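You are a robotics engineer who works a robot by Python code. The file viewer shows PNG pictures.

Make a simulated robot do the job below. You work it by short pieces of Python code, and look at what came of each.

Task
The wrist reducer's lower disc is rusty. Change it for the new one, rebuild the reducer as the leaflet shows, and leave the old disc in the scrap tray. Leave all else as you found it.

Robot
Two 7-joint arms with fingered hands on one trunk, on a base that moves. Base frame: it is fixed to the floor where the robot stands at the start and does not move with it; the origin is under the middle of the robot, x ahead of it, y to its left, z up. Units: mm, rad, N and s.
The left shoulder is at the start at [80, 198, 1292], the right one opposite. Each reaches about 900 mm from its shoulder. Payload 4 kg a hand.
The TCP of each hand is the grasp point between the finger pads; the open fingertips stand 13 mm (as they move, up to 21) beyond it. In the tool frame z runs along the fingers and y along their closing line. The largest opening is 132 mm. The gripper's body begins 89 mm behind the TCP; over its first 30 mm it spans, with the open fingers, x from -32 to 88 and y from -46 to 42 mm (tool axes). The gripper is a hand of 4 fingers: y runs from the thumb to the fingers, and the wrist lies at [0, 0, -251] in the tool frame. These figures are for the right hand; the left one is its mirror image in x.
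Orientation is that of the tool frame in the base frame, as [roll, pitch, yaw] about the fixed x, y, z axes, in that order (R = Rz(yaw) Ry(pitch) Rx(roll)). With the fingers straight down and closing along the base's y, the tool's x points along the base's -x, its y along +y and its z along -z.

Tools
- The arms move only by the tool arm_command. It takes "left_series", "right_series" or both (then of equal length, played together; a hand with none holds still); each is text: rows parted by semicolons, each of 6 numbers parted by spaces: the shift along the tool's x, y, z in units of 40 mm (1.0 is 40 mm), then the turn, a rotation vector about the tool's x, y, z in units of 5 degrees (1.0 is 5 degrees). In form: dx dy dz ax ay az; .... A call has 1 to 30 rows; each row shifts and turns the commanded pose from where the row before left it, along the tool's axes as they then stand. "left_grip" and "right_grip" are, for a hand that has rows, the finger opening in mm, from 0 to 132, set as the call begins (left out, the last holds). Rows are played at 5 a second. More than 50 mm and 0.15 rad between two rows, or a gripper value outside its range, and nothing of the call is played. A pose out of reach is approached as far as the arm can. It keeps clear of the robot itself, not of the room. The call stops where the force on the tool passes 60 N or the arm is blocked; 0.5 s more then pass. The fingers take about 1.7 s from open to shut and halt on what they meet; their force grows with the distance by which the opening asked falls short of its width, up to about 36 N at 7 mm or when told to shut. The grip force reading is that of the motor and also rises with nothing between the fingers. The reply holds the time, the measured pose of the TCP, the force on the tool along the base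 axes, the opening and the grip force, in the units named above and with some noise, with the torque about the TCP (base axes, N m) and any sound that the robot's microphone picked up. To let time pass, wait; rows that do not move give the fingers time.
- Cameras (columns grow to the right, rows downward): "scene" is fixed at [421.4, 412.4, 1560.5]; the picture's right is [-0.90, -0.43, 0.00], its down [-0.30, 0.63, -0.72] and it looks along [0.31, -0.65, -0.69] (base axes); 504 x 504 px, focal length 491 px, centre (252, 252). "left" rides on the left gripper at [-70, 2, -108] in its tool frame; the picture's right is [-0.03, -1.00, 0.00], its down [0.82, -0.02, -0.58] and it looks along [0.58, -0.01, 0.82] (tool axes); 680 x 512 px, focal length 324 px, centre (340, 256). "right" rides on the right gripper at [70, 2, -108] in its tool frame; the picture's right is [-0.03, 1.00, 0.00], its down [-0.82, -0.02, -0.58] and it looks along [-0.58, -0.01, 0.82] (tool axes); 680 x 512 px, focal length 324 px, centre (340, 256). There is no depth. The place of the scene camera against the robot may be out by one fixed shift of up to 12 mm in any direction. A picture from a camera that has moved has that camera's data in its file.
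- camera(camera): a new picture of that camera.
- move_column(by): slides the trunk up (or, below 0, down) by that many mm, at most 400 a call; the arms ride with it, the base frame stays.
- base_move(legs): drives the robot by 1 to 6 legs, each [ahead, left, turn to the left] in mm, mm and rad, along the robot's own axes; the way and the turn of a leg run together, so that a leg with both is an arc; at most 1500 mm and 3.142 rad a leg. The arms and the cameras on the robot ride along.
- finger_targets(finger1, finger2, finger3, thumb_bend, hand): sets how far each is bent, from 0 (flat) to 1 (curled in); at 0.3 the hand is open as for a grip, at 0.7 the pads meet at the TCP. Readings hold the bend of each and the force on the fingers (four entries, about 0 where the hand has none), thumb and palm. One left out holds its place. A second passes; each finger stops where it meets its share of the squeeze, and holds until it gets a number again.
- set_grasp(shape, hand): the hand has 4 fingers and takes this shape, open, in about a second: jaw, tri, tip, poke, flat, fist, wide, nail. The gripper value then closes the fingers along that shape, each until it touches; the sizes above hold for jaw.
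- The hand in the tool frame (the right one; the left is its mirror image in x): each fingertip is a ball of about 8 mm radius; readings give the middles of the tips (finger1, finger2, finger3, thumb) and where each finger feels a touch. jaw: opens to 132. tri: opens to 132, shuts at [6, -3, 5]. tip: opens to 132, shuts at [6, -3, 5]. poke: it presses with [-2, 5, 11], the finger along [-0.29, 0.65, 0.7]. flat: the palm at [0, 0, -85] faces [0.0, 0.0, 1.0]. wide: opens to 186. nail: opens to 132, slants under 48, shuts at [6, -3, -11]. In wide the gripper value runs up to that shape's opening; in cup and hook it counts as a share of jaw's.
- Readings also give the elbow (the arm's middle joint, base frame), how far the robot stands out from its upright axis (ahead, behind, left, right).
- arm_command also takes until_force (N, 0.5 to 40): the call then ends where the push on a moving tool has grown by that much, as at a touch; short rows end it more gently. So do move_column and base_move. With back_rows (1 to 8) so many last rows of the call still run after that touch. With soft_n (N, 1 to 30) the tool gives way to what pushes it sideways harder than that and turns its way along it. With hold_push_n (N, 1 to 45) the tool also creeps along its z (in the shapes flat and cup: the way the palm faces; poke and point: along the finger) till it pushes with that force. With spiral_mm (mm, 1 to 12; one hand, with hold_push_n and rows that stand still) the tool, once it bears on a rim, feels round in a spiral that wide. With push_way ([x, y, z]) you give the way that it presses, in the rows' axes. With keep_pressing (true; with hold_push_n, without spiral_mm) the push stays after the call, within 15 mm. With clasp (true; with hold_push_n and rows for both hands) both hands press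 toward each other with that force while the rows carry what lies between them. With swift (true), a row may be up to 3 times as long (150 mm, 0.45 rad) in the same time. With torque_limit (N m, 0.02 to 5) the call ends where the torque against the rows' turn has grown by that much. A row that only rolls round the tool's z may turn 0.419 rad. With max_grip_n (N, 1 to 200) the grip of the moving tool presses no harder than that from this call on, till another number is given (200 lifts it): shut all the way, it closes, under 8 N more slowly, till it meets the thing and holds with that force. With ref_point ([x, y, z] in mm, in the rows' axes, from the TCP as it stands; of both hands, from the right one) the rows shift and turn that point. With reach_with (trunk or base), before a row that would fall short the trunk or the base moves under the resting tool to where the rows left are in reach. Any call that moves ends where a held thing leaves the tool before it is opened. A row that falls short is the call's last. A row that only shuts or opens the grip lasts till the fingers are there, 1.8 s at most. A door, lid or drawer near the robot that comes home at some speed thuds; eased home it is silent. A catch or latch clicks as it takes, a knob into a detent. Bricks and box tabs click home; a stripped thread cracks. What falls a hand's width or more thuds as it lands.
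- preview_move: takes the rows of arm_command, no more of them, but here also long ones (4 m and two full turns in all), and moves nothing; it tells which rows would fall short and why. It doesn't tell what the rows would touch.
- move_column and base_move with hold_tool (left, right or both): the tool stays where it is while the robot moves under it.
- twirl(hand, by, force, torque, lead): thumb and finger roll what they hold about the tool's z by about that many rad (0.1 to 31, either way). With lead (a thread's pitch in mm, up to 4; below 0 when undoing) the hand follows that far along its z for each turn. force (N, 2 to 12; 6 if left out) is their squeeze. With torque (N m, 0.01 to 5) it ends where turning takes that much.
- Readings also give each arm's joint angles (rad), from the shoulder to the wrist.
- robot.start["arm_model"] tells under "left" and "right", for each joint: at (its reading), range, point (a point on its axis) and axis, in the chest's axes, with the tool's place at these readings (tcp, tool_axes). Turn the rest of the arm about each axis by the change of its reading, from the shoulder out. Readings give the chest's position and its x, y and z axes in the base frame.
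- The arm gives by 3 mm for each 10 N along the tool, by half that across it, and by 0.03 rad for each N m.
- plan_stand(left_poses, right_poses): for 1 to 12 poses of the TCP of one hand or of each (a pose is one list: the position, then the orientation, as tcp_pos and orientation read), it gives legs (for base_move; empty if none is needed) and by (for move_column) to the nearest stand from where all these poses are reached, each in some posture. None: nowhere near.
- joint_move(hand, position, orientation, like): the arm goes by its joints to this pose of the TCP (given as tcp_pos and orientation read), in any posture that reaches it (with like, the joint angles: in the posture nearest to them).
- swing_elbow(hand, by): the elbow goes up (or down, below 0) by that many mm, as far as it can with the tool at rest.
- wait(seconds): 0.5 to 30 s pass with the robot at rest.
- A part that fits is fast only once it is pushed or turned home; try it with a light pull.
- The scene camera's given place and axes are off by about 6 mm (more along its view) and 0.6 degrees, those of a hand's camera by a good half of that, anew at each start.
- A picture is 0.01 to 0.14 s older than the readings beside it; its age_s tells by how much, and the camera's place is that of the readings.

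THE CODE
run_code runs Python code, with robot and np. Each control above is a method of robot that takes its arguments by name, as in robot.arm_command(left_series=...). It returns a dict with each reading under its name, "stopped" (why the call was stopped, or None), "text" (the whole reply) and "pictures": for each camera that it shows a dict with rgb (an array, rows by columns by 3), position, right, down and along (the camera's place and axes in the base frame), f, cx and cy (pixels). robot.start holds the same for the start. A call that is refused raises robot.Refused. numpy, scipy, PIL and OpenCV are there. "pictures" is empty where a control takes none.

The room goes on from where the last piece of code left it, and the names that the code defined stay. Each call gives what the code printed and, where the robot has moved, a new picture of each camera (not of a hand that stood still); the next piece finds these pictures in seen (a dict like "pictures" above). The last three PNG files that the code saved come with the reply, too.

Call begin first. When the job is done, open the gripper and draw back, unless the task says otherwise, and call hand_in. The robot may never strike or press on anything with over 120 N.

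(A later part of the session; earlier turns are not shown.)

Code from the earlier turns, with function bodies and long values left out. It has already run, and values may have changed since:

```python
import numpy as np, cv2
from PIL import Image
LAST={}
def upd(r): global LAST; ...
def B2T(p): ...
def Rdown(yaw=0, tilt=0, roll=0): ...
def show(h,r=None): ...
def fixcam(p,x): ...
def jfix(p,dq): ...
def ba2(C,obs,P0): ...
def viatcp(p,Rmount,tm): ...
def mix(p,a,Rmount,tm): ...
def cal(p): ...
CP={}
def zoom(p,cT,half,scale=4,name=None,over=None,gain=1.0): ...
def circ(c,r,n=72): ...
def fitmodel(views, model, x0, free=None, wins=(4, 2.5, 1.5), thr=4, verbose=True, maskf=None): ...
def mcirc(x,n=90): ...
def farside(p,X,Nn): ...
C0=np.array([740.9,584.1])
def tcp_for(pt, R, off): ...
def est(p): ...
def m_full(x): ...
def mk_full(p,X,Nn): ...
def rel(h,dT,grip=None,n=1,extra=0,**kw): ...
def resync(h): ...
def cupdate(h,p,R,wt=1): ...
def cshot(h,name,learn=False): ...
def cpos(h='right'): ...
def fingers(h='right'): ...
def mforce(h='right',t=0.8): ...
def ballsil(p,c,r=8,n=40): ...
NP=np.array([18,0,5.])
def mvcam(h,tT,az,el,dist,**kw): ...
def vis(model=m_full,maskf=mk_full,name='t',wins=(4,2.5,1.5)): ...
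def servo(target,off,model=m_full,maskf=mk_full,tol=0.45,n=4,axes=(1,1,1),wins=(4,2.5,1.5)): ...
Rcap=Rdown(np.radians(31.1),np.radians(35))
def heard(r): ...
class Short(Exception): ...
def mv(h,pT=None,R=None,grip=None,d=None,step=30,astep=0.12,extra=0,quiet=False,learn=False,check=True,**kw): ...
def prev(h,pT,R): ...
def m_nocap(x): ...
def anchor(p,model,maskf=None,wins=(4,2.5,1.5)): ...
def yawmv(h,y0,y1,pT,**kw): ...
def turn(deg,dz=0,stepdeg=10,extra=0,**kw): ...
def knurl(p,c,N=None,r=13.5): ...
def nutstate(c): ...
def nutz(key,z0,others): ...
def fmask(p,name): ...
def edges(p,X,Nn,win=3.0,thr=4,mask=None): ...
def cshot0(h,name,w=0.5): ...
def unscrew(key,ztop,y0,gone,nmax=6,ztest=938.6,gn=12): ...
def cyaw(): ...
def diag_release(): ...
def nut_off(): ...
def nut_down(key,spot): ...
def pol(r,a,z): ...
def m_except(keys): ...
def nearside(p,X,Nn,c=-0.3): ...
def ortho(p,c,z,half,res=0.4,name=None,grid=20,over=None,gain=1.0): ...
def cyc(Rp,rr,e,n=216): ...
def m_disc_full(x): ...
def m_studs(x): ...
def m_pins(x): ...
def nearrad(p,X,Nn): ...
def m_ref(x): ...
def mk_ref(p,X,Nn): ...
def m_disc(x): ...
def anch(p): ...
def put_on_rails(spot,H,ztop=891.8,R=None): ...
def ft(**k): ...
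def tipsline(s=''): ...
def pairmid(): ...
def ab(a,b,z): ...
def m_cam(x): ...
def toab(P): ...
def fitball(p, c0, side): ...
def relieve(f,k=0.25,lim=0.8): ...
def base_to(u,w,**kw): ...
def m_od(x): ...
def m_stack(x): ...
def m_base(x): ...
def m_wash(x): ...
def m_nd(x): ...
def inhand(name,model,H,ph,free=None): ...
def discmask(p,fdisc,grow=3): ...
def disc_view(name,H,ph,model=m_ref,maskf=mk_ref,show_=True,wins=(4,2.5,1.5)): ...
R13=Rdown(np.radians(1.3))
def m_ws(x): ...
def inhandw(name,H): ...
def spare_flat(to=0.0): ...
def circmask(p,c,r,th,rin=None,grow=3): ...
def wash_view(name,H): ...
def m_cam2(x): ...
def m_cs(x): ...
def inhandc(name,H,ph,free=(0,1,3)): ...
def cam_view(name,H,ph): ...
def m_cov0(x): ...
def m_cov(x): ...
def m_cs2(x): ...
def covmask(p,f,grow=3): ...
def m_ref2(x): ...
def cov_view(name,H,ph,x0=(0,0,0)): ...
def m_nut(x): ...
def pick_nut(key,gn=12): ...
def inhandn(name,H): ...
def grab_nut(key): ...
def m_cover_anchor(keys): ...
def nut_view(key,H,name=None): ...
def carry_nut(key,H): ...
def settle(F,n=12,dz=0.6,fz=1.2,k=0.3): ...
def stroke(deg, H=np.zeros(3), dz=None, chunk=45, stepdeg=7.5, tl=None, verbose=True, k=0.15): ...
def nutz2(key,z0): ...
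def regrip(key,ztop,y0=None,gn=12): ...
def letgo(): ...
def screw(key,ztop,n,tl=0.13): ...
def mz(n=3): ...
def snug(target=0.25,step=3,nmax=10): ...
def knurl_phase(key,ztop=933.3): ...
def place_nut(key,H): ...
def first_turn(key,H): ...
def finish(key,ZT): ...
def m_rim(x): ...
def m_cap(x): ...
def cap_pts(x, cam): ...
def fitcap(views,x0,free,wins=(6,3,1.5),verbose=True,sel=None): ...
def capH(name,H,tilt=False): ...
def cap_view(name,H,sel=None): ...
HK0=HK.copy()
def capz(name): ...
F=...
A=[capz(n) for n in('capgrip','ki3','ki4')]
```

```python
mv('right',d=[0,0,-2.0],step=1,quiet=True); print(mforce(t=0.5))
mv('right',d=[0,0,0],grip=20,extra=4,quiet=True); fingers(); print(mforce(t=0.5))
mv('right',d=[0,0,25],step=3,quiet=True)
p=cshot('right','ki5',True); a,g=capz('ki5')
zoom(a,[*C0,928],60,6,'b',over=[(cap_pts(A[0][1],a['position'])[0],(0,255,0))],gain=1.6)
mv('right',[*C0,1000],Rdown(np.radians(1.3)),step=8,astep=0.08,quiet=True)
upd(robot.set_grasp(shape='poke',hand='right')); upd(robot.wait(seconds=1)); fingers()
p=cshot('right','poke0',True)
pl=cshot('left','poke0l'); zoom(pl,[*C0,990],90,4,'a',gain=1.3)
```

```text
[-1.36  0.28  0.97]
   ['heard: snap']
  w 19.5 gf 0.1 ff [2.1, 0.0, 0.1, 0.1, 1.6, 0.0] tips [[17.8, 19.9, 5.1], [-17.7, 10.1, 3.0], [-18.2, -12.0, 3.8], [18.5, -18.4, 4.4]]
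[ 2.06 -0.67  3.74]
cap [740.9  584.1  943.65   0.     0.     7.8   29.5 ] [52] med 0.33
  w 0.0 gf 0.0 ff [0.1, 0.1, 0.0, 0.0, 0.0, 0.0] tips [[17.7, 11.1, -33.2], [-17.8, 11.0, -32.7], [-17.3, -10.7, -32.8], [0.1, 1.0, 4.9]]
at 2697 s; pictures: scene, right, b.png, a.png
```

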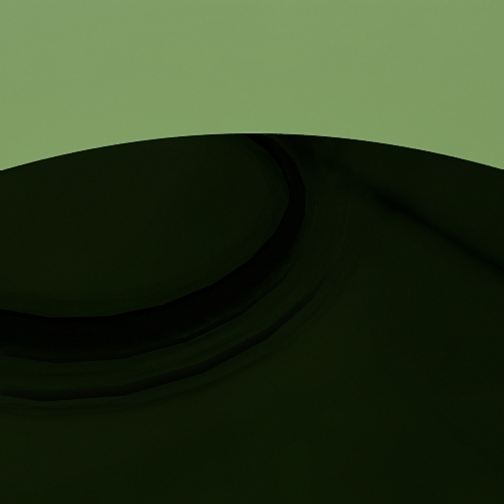

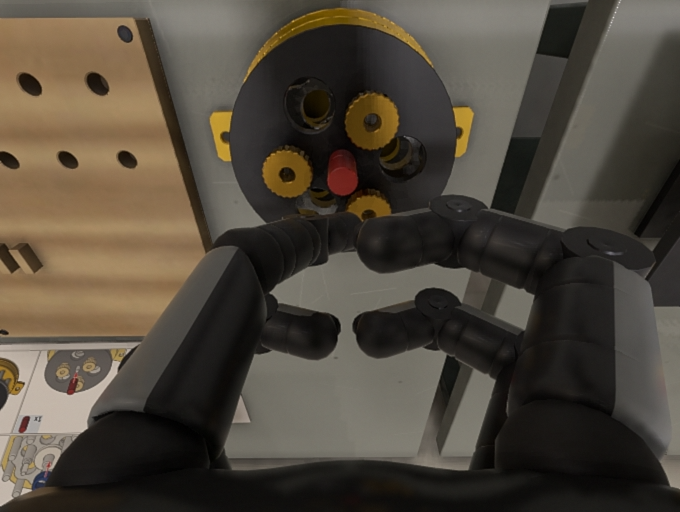

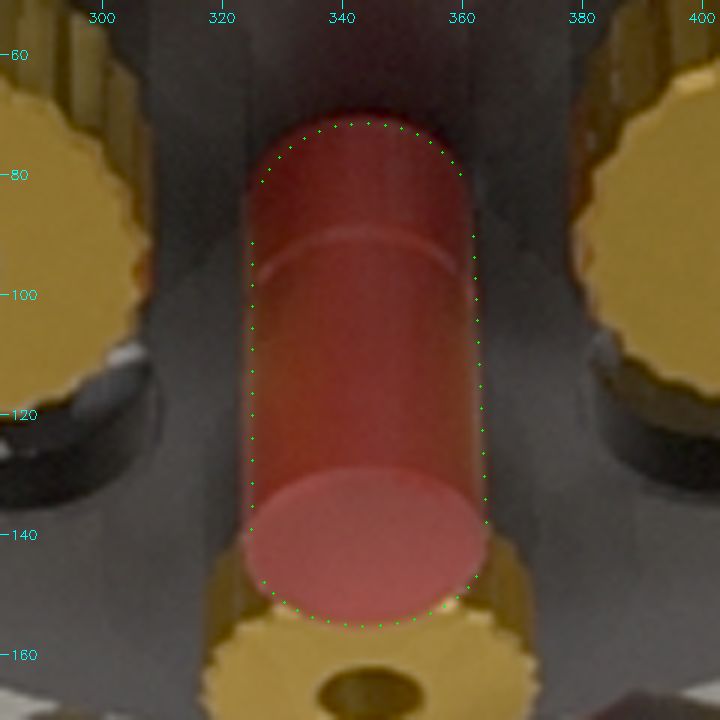

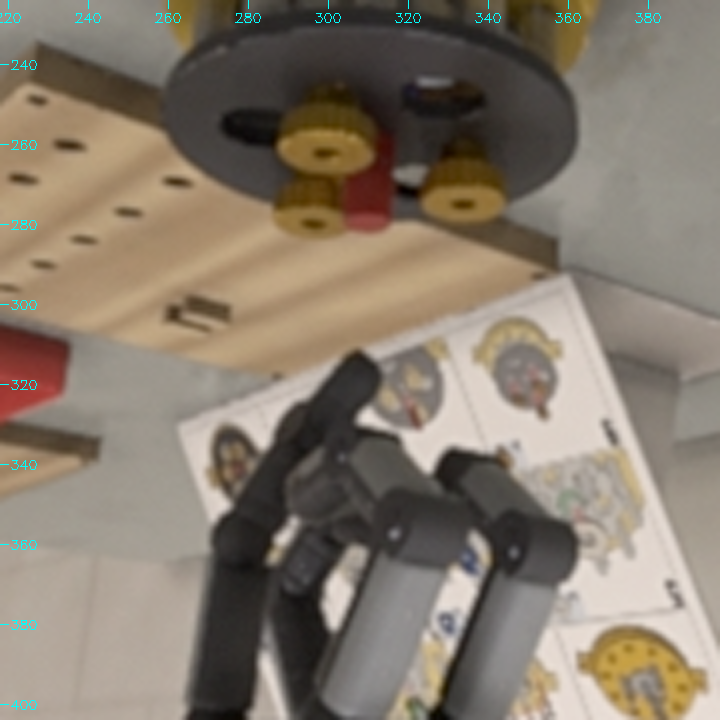

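```python
PK=np.array([-0.5,2.0,13.0])
mv('right',tcp_for([*C0,952],R13,PK),R13,step=8,quiet=True)
p,e,R,x=vis(m_full,mk_full,'poke1'); cur=e+R@PK; print(cur-[*C0,0],x)
d=np.r_[C0-cur[:2],0]
if 0.6<np.abs(d).max()<4: mv('right',d=d,quiet=True)
r=mv('right',d=[0,0,-16],step=0.8,until_force=9)
F=mforce(t=0.6); print(F,heard(LAST) if 'text' in LAST else ''); fingers(); print(LAST['right_touch'])
for i in range(5):
    if F[2]>10: break
    mv('right',d=[0,0,-0.8],quiet=True); r=upd(robot.wait(seconds=0.5));F=B2T(r['right_mean force']);print(F,heard(r))
pl=cshot('left','poke1l'); zoom(pl,[*C0,945],50,8,'a',gain=1.3)
mv('right',d=[0,0,30],step=4,quiet=True)
```

```text
[  0.77   0.43 952.4 ] [-0.09 -0.1   0.43]
  STOP: stopped in row 14 (right hand): the force on the tool changed by as much as was asked; the commanded pose now 
right T=[740.46 581.7  959.8 ] yaw=1.6 zax=[-0.0, 0.003, -1.0] F=[-0.5  0.3  4.4] M=[-0.03  0.03 -0.01] w=0.0 gf=0.1 stop=None
[-1.12  0.58  3.58] []
  w 0.0 gf 0.0 ff [0.0, 0.0, 0.0, 0.0, 3.4, 0.0] tips [[17.7, 11.1, -33.2], [-17.8, 11.0, -32.7], [-17.3, -10.7, -32.8], [0.0, -0.2, 5.7]]
[None, None, None, [0.7, 0.0, 15.9]]
[-1.62 -0.65  6.02] []
[-0.98  0.21  5.03] []
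[-1.23 -0.82  7.84] []
[-1.22 -0.7   8.39] []
[-0.54 -0.82  9.54] []
at 2711 s; pictures: scene, right, a.png
```

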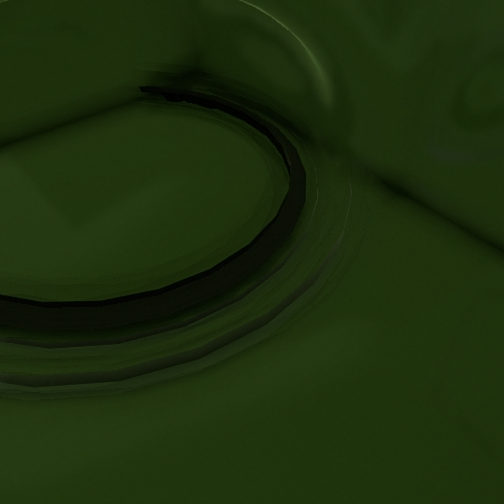

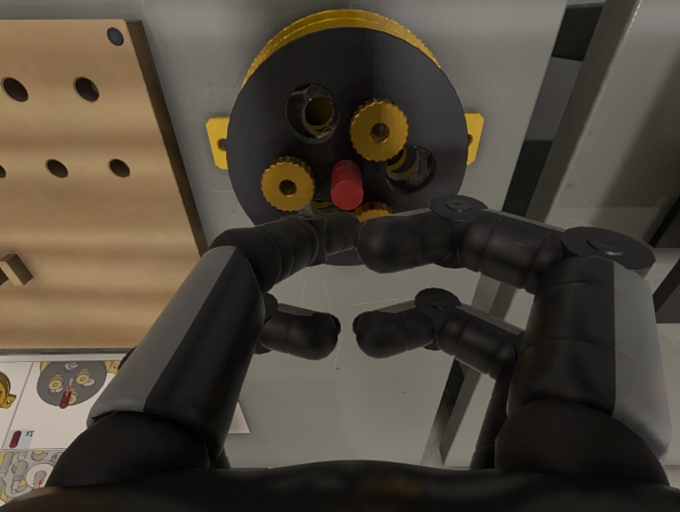

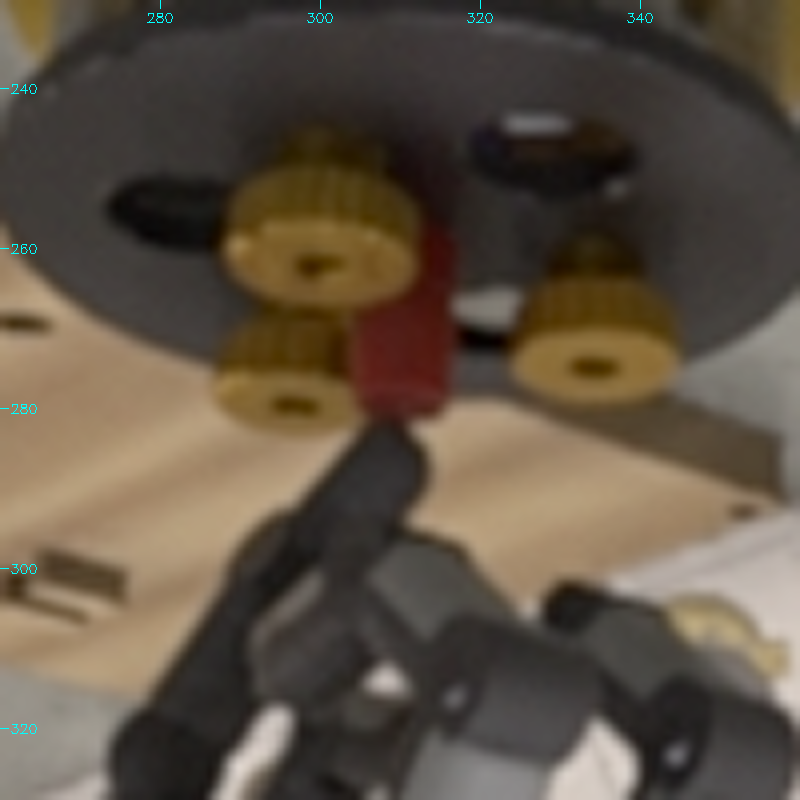

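```python
mv('right',d=[0,0,15],step=5,quiet=True)
upd(robot.set_grasp(shape='jaw',hand='right'))
mv('right',tcp_for([*C0,975],Rcap,NP),Rcap,grip=19,step=8,astep=0.08,quiet=True,extra=3)
mv('right',tcp_for([*C0,950],Rcap,NP),Rcap,step=4,quiet=True); fingers()
p,e,R,x=servo([*C0,950],NP,m_cover_anchor([]),mk_full,n=2)
r=mv('right',d=[0,0,-9],step=1.5,until_force=2.5,quiet=True)
p,e,R,x=servo([*C0,941],NP,m_cover_anchor([]),mk_full,n=2,tol=0.6)
mv('right',d=[0,0,0],grip=4,max_grip_n=8,extra=6,quiet=True); fingers(); F=mforce(t=0.6); print(F)
for i in range(8):
    r=mv('right',d=relieve(F,0.2)+[0,0,0.5],quiet=True)
    r=upd(robot.wait(seconds=0.5));F=B2T(r['right_mean force']);print(i,F,cpos(),heard(r))
    if F[2]<-1.9: break
p=cshot('right','ki6',True); a,g=capz('ki6')
zoom(a,[*C0,928],60,6,'b',over=[(cap_pts(A[0][1],a['position'])[0],(0,255,0))],gain=1.6)
```

```text
w 18.9 gf 0.1 ff [0.1, 0.0, 0.0, 0.1, 0.1, 0.1] tips [[17.7, 16.5, 4.1], [-18.6, 17.3, 4.6], [-18.2, -16.4, 5.5], [18.0, -16.6, 6.5]]
  servo at [740.55 584.24 949.37] err [ 0.35 -0.14  0.63] off [ 0.3  -0.08 -0.14]
  servo at [740.52 584.24 949.38] err [ 0.38 -0.14  0.62] off [ 0.3  -0.03 -0.15]
  servo at [740.15 584.31 941.01] err [ 0.75 -0.21 -0.01] off [ 0.1  -0.55  0.15]
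  servo at [740.98 584.36 940.51] err [-0.08 -0.26  0.49] off [ 0.53 -0.21  0.09]
  w 11.8 gf 8.0 ff [6.6, 0.0, 0.1, 0.0, 7.1, 0.1] tips [[18.2, 14.4, 4.2], [-18.1, 5.7, 2.1], [-17.8, -5.7, 2.5], [17.8, -13.0, 4.6]]
[ 0.33 -0.68  0.05]
0 [0.43 0.43 0.26] [751.82 589.8  955.84] []
1 [0.37 0.84 0.05] [751.9  589.89 956.34] []
2 [-0.79  1.05 -1.7 ] [751.98 590.06 956.84] []
3 [-0.47  0.54 -3.4 ] [751.82 590.27 957.34] []
cap [740.9  584.1  943.49   0.     0.     7.8   29.5 ] [28] med 0.34
at 2729 s; pictures: scene, right, b.png
```

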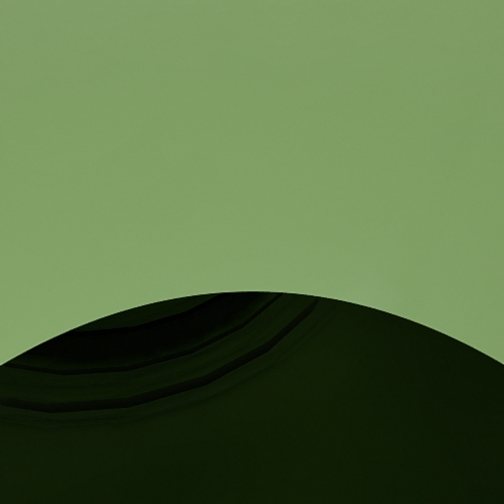

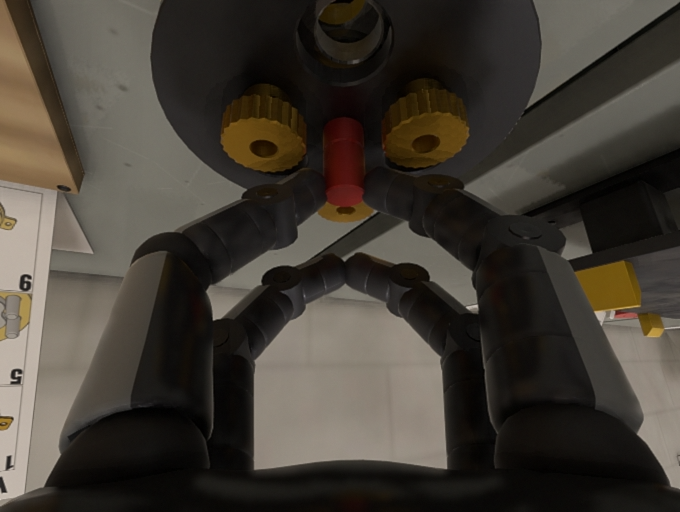

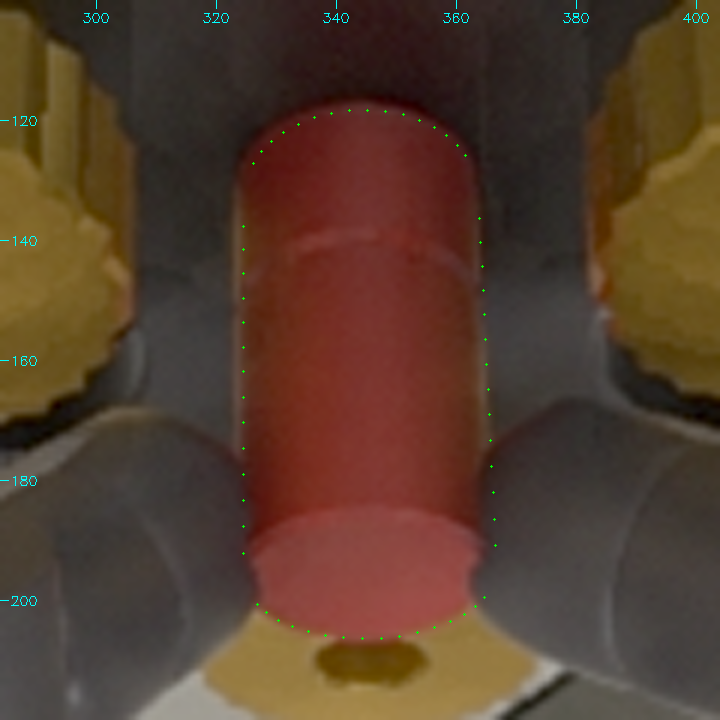

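```python
r=mv('right',d=[0,0,-1.1],quiet=True); print(mforce(t=0.5))
mv('right',d=[0,0,0],grip=18,extra=5,quiet=True); fingers(); print(mforce(t=0.5))
mv('right',d=[0,0,30],step=3,quiet=True)
mv('right',[750,584,1000],R13,grip=101,step=8,astep=0.08,quiet=True)
V=[]
for nm,pos,R in (('fv1',[782,584,985],Rdown(np.radians(1.3),np.radians(-20))),('fv2',[675,584,965],Rdown(np.radians(1.3),np.radians(30)))):
    try: mv('right',pos,R,step=12,astep=0.1,quiet=True)
    except Short as e: print(nm,e); continue
    V.append(cshot('right',nm,True))
Q=[anchor(p,m_nocap,mk_full) for p in V]
g=fitmodel(Q,mcirc,[*C0,943.7,8.05],free=[0,1,2],wins=(3,2,1.5))
Image.fromarray(np.hstack([zoom(q,[*C0,915],125,3,gain=1.4)[:740,:740] if zoom(q,[*C0,915],125,3).shape[0]>=740 else cv2.resize(zoom(q,[*C0,915],125,3,gain=1.4),(740,740)) for q in Q])).save('a.png')
```

```text
[-0.08  0.59 -0.89]
  w 16.7 gf 0.1 ff [0.0, 0.0, 0.0, 0.0, 0.1, 0.1] tips [[17.7, 16.8, 5.4], [-18.4, 16.2, 4.4], [-17.9, -15.8, 4.7], [18.8, -16.8, 5.4]]
[-0.26  0.01 -0.34]
anchor [-0.37 -0.09  0.37]
anchor [ 0.9  -0.12  0.46]
fit [741.5  583.55 943.24   8.05] n [90, 87] of 90 med|r| 0.18
at 2743 s; pictures: scene, right, a.png
```

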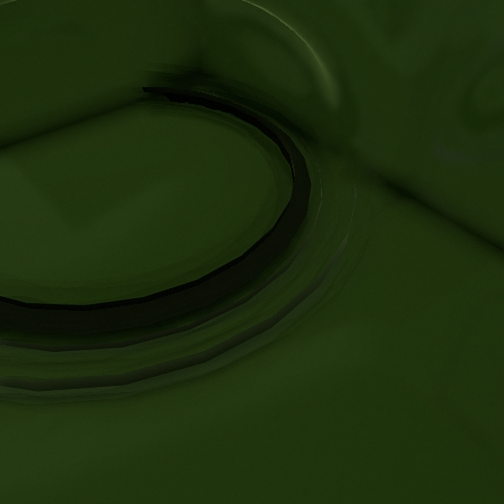

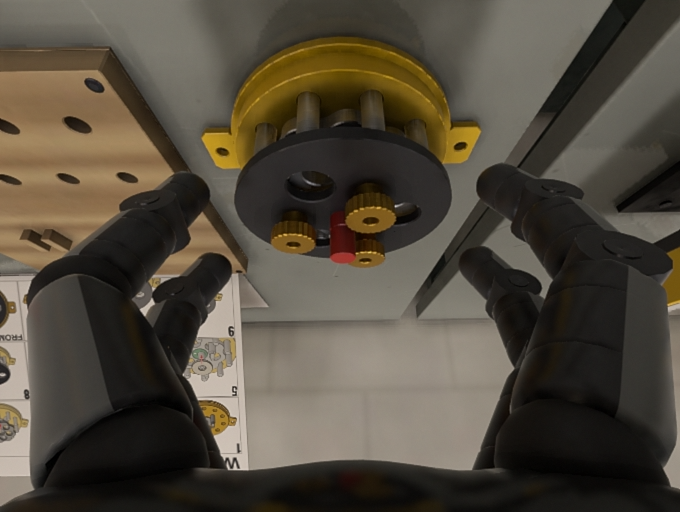

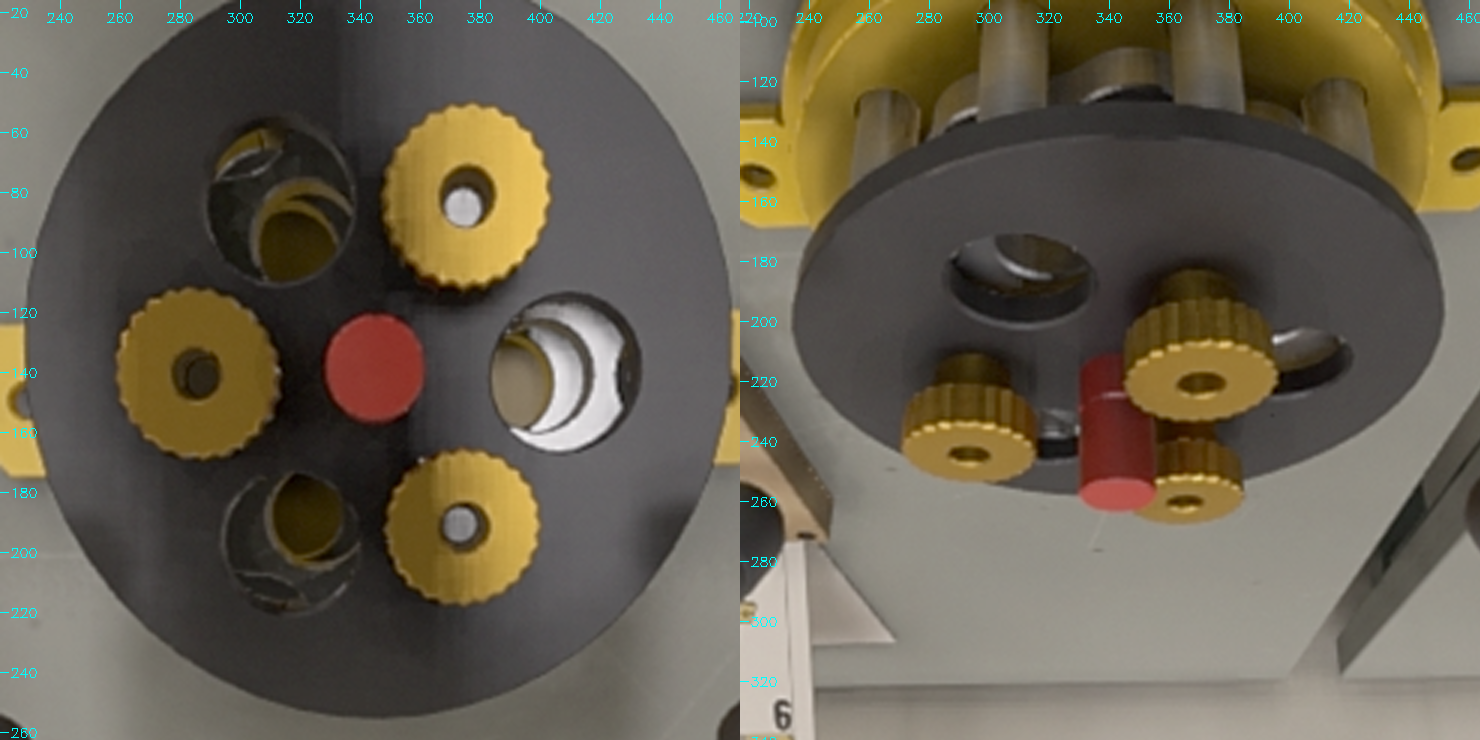

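```python
mv('right',[690,520,1020],R13,grip=120,step=12,astep=0.1,quiet=True)
r=upd(robot.move_column(by=45)); upd(robot.wait(seconds=1)); resync('right'); resync('left')
base_to(245,250)
p=cshot('right','fin_tray',True)
base_to(150,-60)
s=robot.camera(camera='scene')['pictures']['scene']['rgb']
s0=robot.start['pictures']['scene']['rgb']
Image.fromarray(np.hstack([cv2.resize(s0,None,fx=1.5,fy=1.5,interpolation=cv2.INTER_CUBIC),cv2.resize(s,None,fx=1.5,fy=1.5,interpolation=cv2.INTER_CUBIC)])).save('a.png')
Image.fromarray(p['rgb']).save('b.png')
show('right'); show('left')
```

```text
base None [] [ 240.7   260.43 1429.9 ] [322.7, 131.3, -0.432]
base None [] [ 149.97  -57.72 1429.5 ] [112.7, -113.8, -0.43]
right T=[ 593.7  -234.67 1065.5 ] yaw=1.6 zax=[-0.001, -0.004, -1.0] F=[-0.4  0.8 -0.3] M=[ 0.04 -0.01  0.04] w=119.6 gf=0.1 stop=None
left T=[ 497.1    50.11 1086.1 ] yaw=131.0 zax=[0.297, -0.343, -0.891] F=[0.1 0.4 0. ] M=[-0.   -0.01 -0.01] w=185.0 gf=0.0 stop=None
at 2761 s; pictures: scene, right, left, a.png, b.png
```

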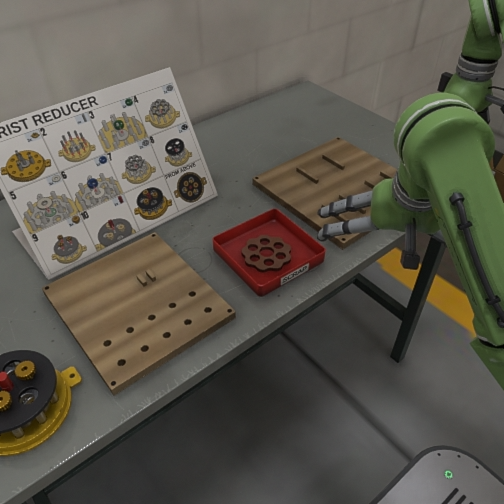

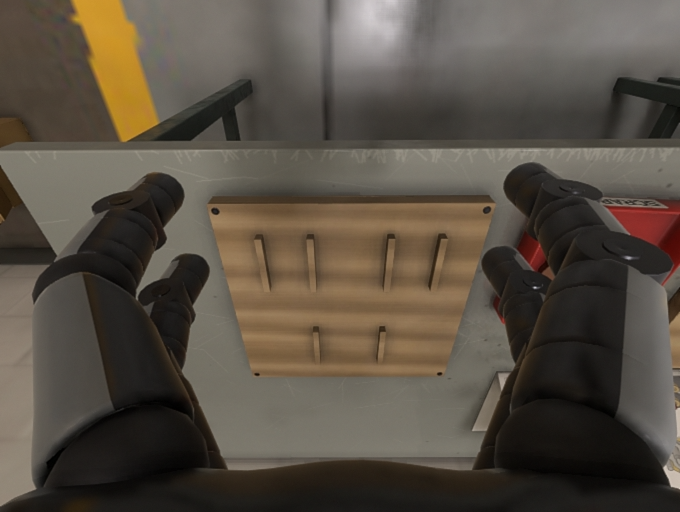

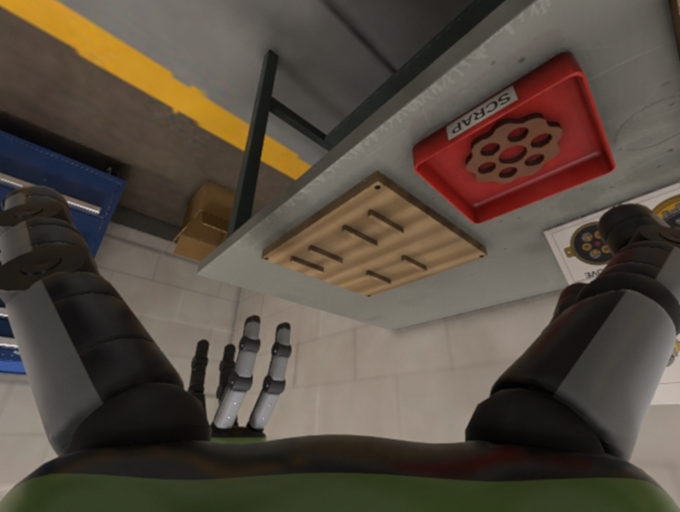

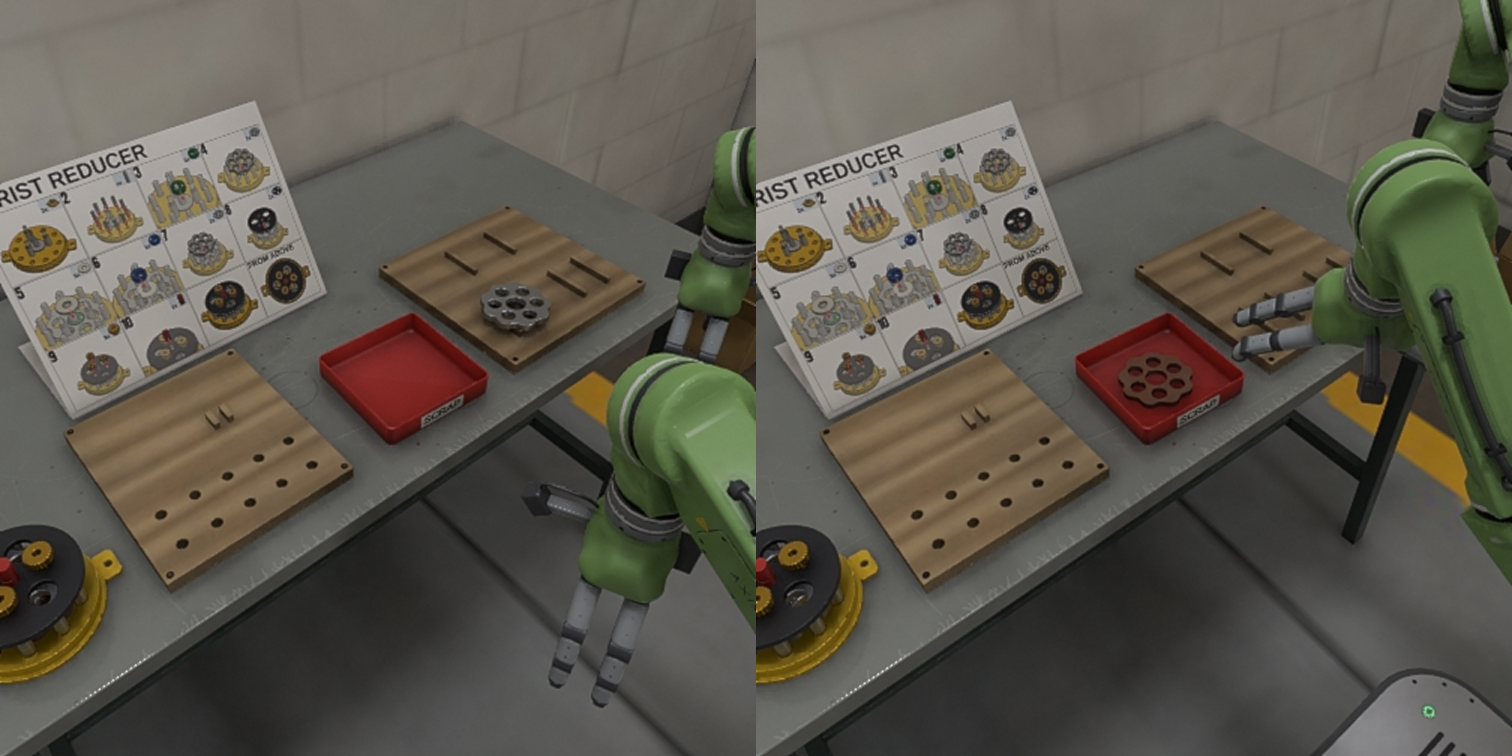

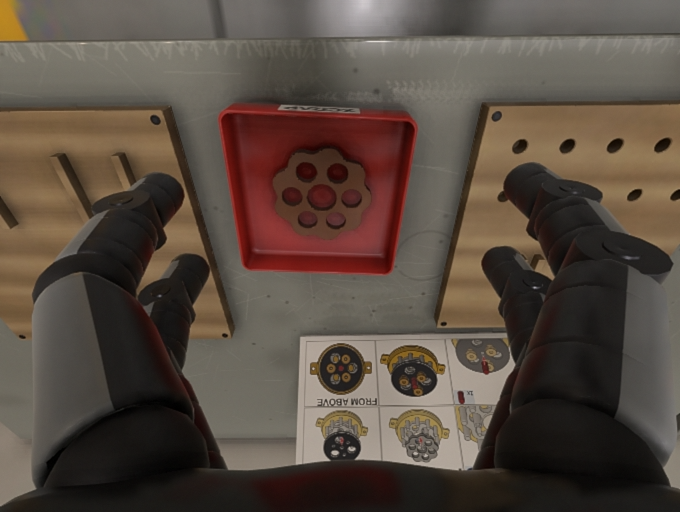

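Request:
hand_in()

```text
Handed in.
```

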